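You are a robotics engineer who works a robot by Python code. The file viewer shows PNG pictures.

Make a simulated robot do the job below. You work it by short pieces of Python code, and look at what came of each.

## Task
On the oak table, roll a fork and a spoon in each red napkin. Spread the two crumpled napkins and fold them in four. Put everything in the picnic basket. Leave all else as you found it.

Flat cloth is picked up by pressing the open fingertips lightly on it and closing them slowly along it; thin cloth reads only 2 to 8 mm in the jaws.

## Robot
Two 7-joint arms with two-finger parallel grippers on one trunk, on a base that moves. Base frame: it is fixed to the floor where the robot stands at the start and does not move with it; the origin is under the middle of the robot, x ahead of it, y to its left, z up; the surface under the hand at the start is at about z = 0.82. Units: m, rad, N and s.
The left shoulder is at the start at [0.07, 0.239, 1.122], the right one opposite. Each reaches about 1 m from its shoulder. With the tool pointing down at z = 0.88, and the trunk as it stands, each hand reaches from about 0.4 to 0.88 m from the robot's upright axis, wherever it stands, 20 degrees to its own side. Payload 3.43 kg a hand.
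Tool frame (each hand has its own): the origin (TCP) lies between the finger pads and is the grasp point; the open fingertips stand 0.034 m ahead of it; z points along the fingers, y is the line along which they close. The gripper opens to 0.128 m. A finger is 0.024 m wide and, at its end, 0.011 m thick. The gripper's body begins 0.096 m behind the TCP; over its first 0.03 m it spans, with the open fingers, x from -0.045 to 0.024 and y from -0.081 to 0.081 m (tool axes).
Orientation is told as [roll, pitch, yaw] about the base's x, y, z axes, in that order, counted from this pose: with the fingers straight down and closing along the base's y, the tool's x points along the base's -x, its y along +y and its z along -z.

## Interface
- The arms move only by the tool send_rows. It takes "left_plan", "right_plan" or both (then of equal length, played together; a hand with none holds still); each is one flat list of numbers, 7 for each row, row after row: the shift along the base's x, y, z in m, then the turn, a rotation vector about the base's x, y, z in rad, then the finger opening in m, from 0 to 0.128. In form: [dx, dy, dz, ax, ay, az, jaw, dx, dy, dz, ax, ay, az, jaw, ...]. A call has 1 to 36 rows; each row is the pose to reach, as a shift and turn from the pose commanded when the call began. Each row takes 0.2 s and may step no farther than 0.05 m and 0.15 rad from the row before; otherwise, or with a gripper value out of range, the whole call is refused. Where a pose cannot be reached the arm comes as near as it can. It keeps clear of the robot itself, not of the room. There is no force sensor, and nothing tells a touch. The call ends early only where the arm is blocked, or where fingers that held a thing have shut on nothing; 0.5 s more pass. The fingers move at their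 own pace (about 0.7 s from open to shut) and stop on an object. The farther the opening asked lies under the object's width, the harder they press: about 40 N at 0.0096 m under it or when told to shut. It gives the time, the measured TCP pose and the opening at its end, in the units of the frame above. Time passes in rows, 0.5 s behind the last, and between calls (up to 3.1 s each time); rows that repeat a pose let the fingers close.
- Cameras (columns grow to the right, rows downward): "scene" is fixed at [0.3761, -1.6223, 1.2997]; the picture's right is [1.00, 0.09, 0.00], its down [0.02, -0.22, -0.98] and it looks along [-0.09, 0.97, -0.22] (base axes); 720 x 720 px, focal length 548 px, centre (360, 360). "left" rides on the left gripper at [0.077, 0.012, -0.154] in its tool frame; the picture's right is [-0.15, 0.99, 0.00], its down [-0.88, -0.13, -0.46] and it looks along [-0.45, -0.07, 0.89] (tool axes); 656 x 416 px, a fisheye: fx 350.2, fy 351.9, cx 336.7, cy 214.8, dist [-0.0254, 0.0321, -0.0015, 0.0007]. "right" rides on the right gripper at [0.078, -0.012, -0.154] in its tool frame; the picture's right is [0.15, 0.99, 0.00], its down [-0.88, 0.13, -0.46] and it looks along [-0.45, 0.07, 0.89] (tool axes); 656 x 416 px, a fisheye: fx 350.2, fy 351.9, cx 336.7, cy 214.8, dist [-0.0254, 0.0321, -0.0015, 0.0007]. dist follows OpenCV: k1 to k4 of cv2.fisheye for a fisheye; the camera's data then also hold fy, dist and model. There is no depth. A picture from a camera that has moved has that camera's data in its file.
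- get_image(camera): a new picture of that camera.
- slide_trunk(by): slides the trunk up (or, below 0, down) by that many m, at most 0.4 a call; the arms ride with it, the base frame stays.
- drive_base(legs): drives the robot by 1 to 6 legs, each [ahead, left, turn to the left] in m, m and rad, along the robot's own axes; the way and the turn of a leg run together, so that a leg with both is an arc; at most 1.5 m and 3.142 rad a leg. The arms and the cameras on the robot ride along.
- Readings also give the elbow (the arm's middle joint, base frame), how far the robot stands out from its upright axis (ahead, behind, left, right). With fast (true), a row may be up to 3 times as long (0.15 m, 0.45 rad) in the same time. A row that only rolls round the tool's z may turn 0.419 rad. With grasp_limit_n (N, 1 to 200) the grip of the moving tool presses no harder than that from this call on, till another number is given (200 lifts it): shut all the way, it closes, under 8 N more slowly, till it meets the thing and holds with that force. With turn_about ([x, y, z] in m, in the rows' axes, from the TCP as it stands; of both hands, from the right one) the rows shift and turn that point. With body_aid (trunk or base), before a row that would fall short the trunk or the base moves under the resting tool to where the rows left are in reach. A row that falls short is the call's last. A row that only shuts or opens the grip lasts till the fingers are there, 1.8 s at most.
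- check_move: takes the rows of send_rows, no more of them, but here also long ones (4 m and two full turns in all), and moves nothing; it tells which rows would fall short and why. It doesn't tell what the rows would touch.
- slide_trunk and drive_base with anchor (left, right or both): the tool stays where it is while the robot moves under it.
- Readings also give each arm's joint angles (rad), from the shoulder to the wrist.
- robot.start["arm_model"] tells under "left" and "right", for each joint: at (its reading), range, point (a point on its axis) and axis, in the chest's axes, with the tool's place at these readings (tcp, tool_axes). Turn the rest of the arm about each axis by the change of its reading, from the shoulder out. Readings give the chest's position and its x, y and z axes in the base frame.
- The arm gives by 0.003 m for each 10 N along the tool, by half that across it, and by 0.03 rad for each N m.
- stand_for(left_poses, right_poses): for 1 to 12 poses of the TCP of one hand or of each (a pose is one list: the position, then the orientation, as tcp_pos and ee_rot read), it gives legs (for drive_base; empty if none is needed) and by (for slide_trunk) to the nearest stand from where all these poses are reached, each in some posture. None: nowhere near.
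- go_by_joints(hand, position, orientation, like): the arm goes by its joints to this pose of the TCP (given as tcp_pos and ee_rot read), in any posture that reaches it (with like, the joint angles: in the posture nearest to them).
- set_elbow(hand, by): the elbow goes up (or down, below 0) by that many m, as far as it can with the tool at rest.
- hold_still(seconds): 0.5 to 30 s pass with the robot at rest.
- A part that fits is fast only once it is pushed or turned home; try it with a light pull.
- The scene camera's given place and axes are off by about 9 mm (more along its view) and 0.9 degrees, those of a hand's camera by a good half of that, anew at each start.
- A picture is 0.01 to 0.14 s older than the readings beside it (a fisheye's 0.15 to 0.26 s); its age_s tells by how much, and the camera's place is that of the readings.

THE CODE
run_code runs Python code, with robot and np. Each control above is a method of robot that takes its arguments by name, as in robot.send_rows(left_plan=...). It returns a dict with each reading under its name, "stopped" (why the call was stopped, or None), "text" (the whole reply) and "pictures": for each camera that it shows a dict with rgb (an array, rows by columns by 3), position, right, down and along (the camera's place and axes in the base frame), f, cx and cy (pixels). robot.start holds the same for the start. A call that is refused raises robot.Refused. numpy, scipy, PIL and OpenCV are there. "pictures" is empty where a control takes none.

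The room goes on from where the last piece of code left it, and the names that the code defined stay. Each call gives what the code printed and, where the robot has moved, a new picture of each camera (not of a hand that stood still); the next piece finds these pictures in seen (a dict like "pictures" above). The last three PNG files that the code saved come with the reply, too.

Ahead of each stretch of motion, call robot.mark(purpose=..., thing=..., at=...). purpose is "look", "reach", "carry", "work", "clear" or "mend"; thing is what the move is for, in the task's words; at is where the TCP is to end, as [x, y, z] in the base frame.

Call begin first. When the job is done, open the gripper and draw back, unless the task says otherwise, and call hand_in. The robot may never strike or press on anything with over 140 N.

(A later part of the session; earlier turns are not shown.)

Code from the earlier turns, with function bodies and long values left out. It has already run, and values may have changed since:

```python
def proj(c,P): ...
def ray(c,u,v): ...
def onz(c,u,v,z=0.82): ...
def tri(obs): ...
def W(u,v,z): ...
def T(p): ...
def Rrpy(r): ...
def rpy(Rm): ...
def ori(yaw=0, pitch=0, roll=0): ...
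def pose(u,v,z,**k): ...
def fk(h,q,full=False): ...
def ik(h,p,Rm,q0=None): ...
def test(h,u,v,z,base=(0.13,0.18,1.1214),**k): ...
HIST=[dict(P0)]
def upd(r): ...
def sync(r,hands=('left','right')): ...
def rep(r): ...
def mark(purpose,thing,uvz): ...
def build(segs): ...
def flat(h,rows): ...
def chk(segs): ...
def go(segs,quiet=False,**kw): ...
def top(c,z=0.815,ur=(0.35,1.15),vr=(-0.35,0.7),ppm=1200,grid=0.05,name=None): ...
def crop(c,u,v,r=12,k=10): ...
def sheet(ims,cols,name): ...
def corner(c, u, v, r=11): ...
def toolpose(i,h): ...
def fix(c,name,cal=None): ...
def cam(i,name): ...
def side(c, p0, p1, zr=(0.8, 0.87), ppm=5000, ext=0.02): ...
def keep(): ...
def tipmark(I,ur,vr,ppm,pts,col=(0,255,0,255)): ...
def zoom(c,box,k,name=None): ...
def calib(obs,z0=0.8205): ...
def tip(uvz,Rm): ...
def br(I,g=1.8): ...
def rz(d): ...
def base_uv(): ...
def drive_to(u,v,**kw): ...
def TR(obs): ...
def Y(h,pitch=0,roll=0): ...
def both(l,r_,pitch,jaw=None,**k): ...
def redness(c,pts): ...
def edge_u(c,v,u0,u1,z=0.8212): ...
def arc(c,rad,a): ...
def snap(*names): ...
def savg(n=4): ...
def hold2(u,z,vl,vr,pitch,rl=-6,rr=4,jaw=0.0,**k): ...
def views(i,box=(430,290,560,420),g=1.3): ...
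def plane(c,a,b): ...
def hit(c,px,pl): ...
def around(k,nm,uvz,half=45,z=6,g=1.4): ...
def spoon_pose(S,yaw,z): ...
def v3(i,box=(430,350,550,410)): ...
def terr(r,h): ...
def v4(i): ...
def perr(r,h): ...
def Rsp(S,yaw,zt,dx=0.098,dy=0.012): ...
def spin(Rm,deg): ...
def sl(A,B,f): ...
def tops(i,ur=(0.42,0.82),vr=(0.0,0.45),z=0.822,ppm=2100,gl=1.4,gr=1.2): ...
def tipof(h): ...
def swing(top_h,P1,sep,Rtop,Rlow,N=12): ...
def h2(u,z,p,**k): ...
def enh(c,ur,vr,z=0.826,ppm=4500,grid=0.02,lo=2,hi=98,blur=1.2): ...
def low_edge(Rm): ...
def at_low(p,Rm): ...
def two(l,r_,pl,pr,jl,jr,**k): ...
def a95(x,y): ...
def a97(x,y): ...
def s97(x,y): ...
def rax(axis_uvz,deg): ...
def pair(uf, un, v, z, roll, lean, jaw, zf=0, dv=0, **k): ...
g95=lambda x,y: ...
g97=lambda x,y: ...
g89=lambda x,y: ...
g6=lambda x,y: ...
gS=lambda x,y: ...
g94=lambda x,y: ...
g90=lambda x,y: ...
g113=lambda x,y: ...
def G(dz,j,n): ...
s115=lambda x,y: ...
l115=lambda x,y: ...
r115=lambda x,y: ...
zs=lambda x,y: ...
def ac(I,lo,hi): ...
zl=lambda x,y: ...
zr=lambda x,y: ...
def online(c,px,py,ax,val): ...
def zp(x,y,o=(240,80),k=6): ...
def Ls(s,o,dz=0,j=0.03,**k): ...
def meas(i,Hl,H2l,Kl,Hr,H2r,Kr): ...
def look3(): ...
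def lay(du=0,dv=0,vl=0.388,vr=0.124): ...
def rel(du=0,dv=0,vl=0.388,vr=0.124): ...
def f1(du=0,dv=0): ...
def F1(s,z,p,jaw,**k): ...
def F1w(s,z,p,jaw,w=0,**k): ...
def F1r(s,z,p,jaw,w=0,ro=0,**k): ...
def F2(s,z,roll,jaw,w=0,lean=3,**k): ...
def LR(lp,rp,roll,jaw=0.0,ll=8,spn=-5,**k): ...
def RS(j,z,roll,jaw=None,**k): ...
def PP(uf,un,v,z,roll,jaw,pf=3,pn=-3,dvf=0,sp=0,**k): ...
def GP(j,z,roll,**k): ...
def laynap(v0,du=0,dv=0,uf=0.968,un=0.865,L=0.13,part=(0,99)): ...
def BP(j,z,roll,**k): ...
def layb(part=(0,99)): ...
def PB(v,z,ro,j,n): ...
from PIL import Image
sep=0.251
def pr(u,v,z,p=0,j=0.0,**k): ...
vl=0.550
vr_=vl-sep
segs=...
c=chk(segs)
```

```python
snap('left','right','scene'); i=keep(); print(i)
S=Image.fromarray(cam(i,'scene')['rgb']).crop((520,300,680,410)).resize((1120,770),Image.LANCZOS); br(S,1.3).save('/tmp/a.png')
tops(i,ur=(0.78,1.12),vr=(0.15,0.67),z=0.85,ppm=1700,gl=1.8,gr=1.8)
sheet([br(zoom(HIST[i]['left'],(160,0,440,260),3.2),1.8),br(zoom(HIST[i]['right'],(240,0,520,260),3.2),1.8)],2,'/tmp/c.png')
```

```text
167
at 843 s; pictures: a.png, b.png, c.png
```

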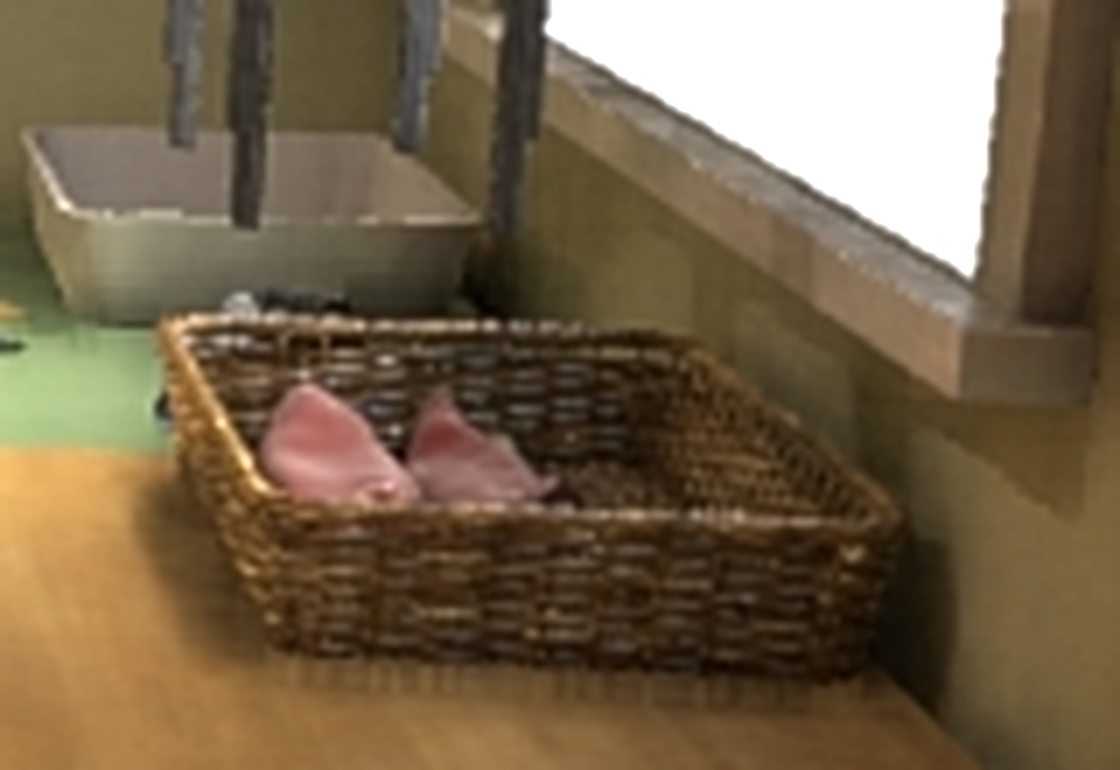

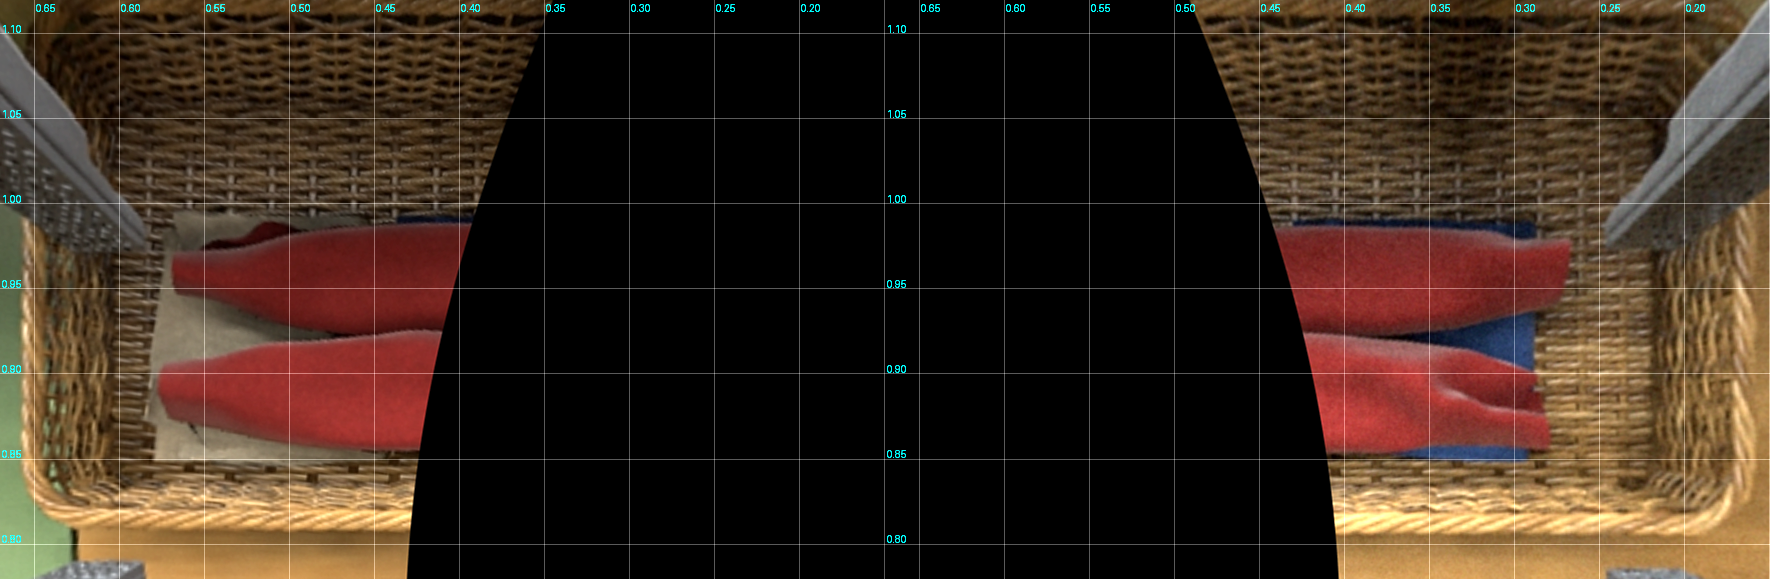

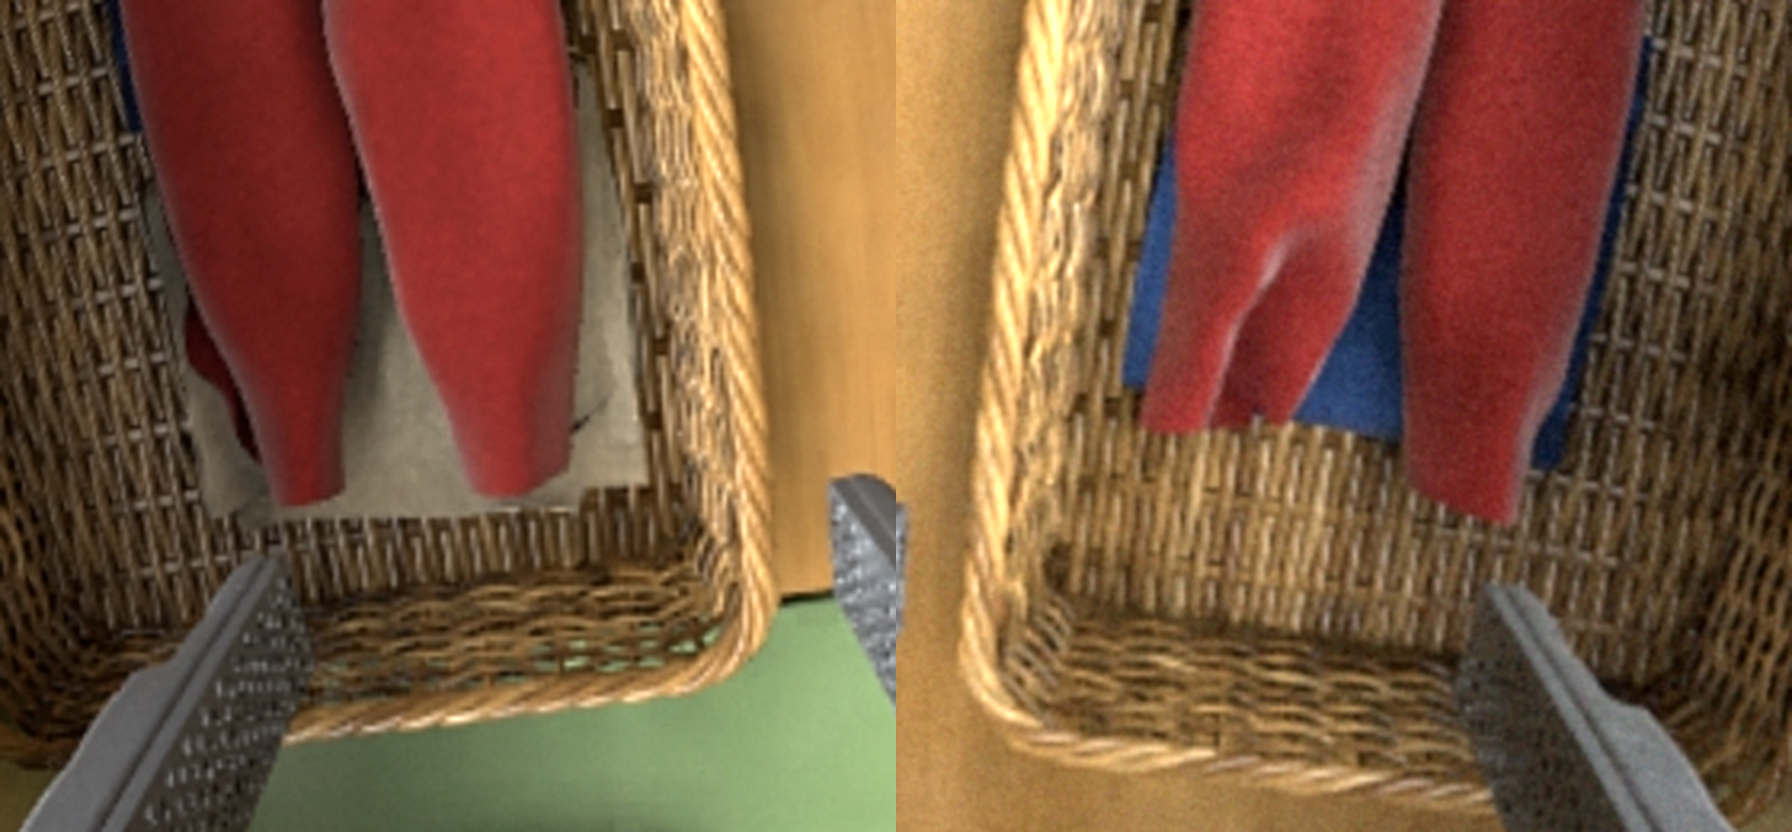

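```python
segs=[both((0.755,0.49,1.03),(0.755,0.20,1.03),0,0.11,n=4)]
c=chk(segs)
if 'every row' in c['text']:
    mark('clear','picnic basket',(0.755,0.49,1.064))
    r=go(segs)
```

```text
4 rows: every row is in reach
t 845.1 stopped: None
left uvz [0.7554 0.4908 1.0636] err mm [ 0.4  0.8 -0.4] rot err [-0.    -0.002 -0.003] jaw 0.1109 q [ 1.95  0.92 -1.86  2.27 -1.39  1.44 -0.29]
right uvz [0.7553 0.2    1.0638] err mm [ 0.3 -0.  -0.2] rot err [-0.002  0.002  0.001] jaw 0.1102 q [ 1.81  0.41 -1.68  2.13 -1.39  1.45  0.15]
at 845 s; pictures: scene, right, left
```

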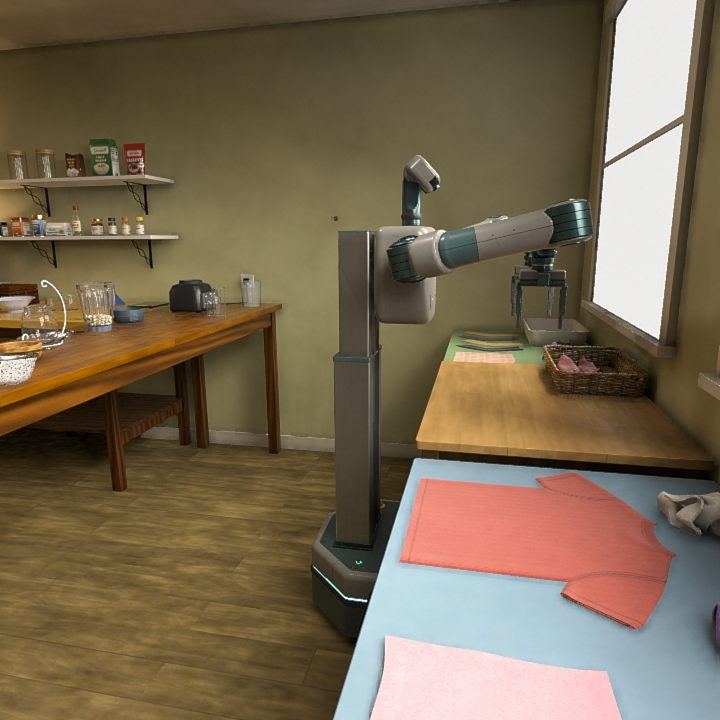

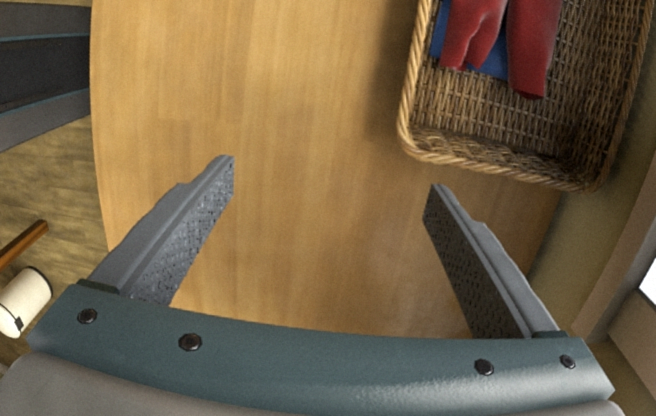

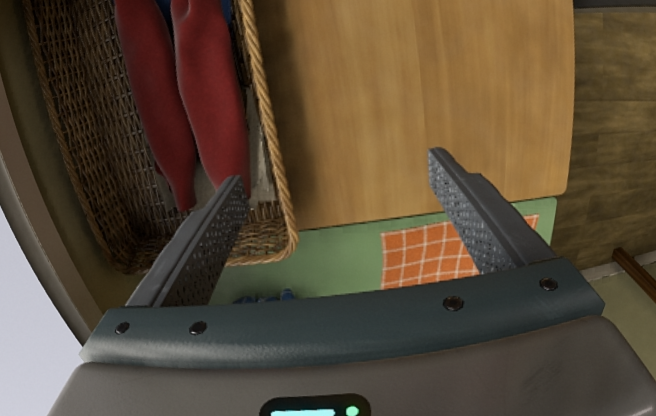

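```python
snap('left','right','scene'); i=keep(); print(i)
A=Image.fromarray(robot.start['pictures']['scene']['rgb']); B=Image.fromarray(cam(i,'scene')['rgb'])
sheet([A,B],2,'/tmp/a.png')
box=(400,300,720,560)
sheet([A.crop(box).resize((960,780),Image.LANCZOS),B.crop(box).resize((960,780),Image.LANCZOS)],2,'/tmp/c.png')
tops(i,ur=(0.42,1.12),vr=(-0.1,0.72),z=0.84,ppm=1100,gl=1.5,gr=1.5)
```

```text
168
at 845 s; pictures: a.png, c.png, b.png
```

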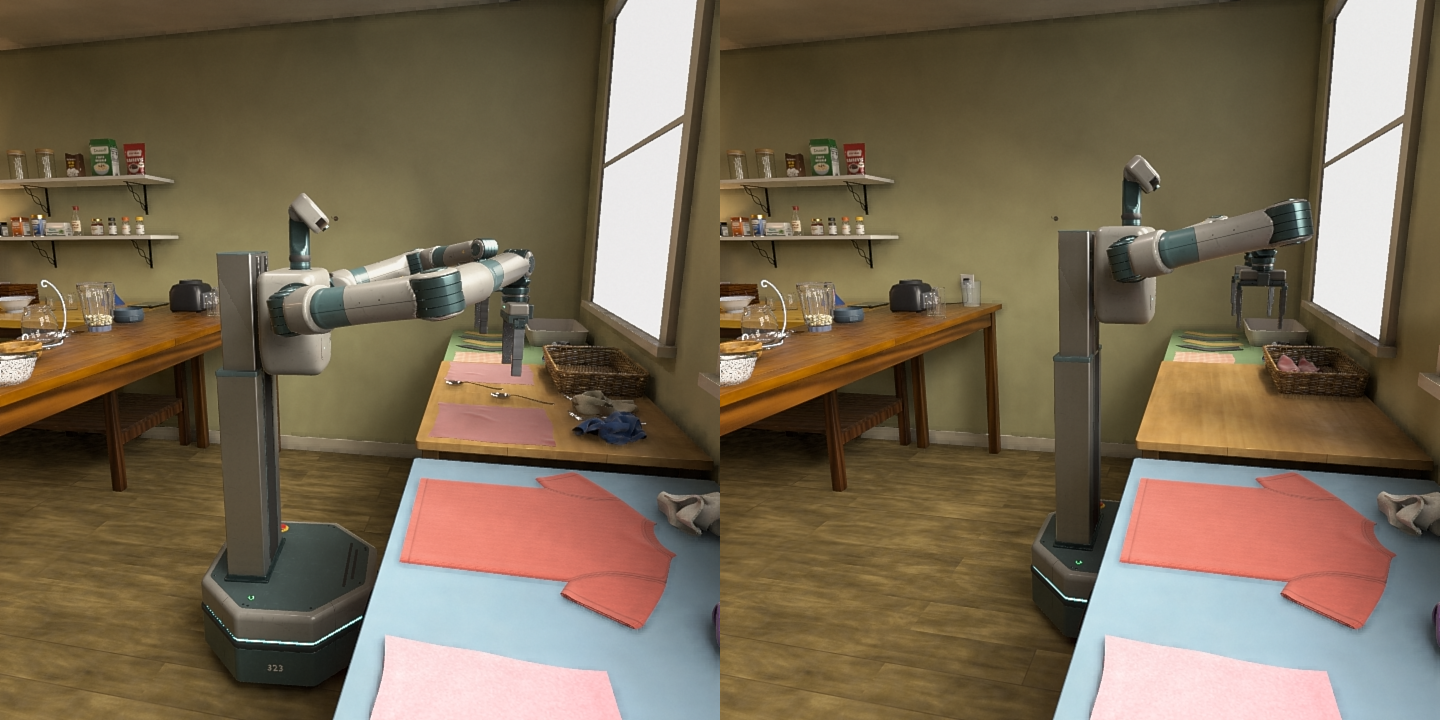

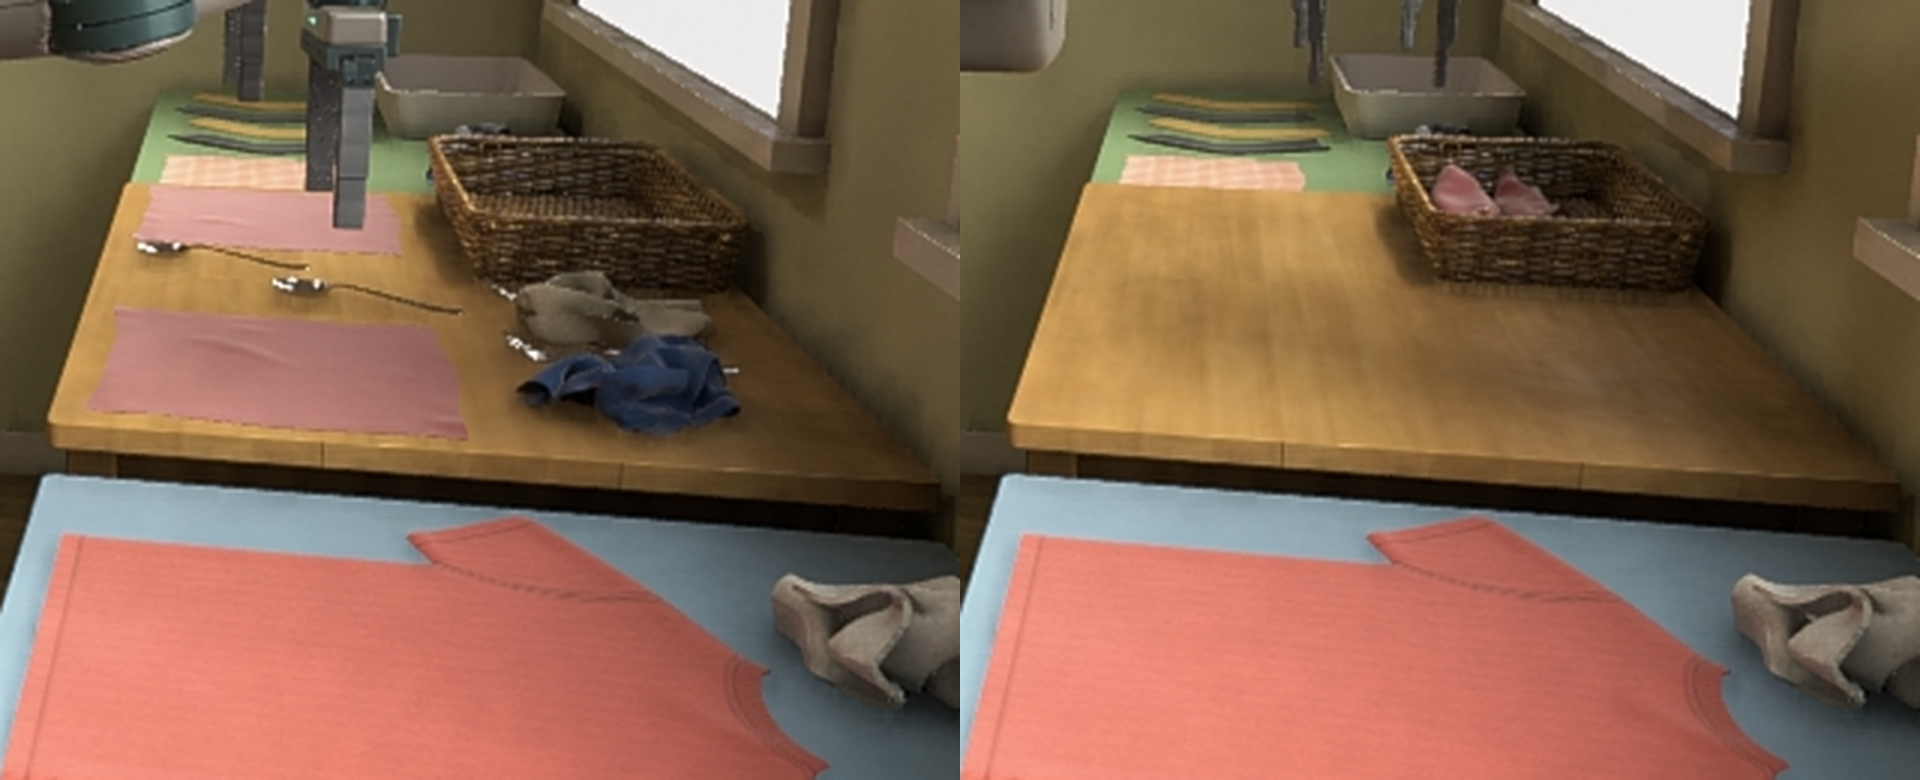

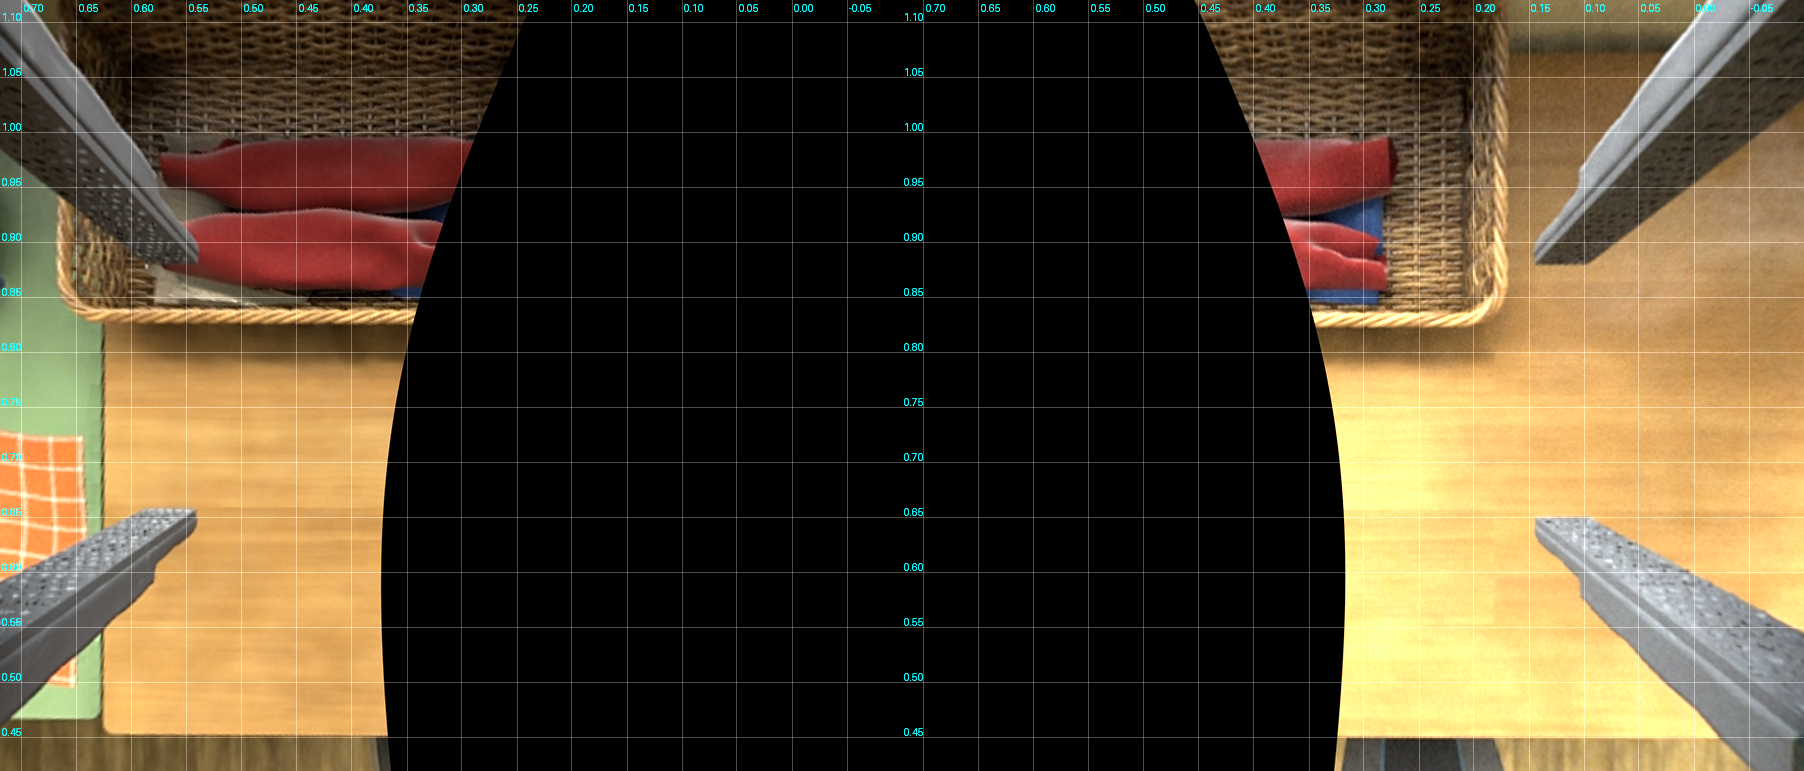

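Request:
hand_in()

```text
Handed in.
```

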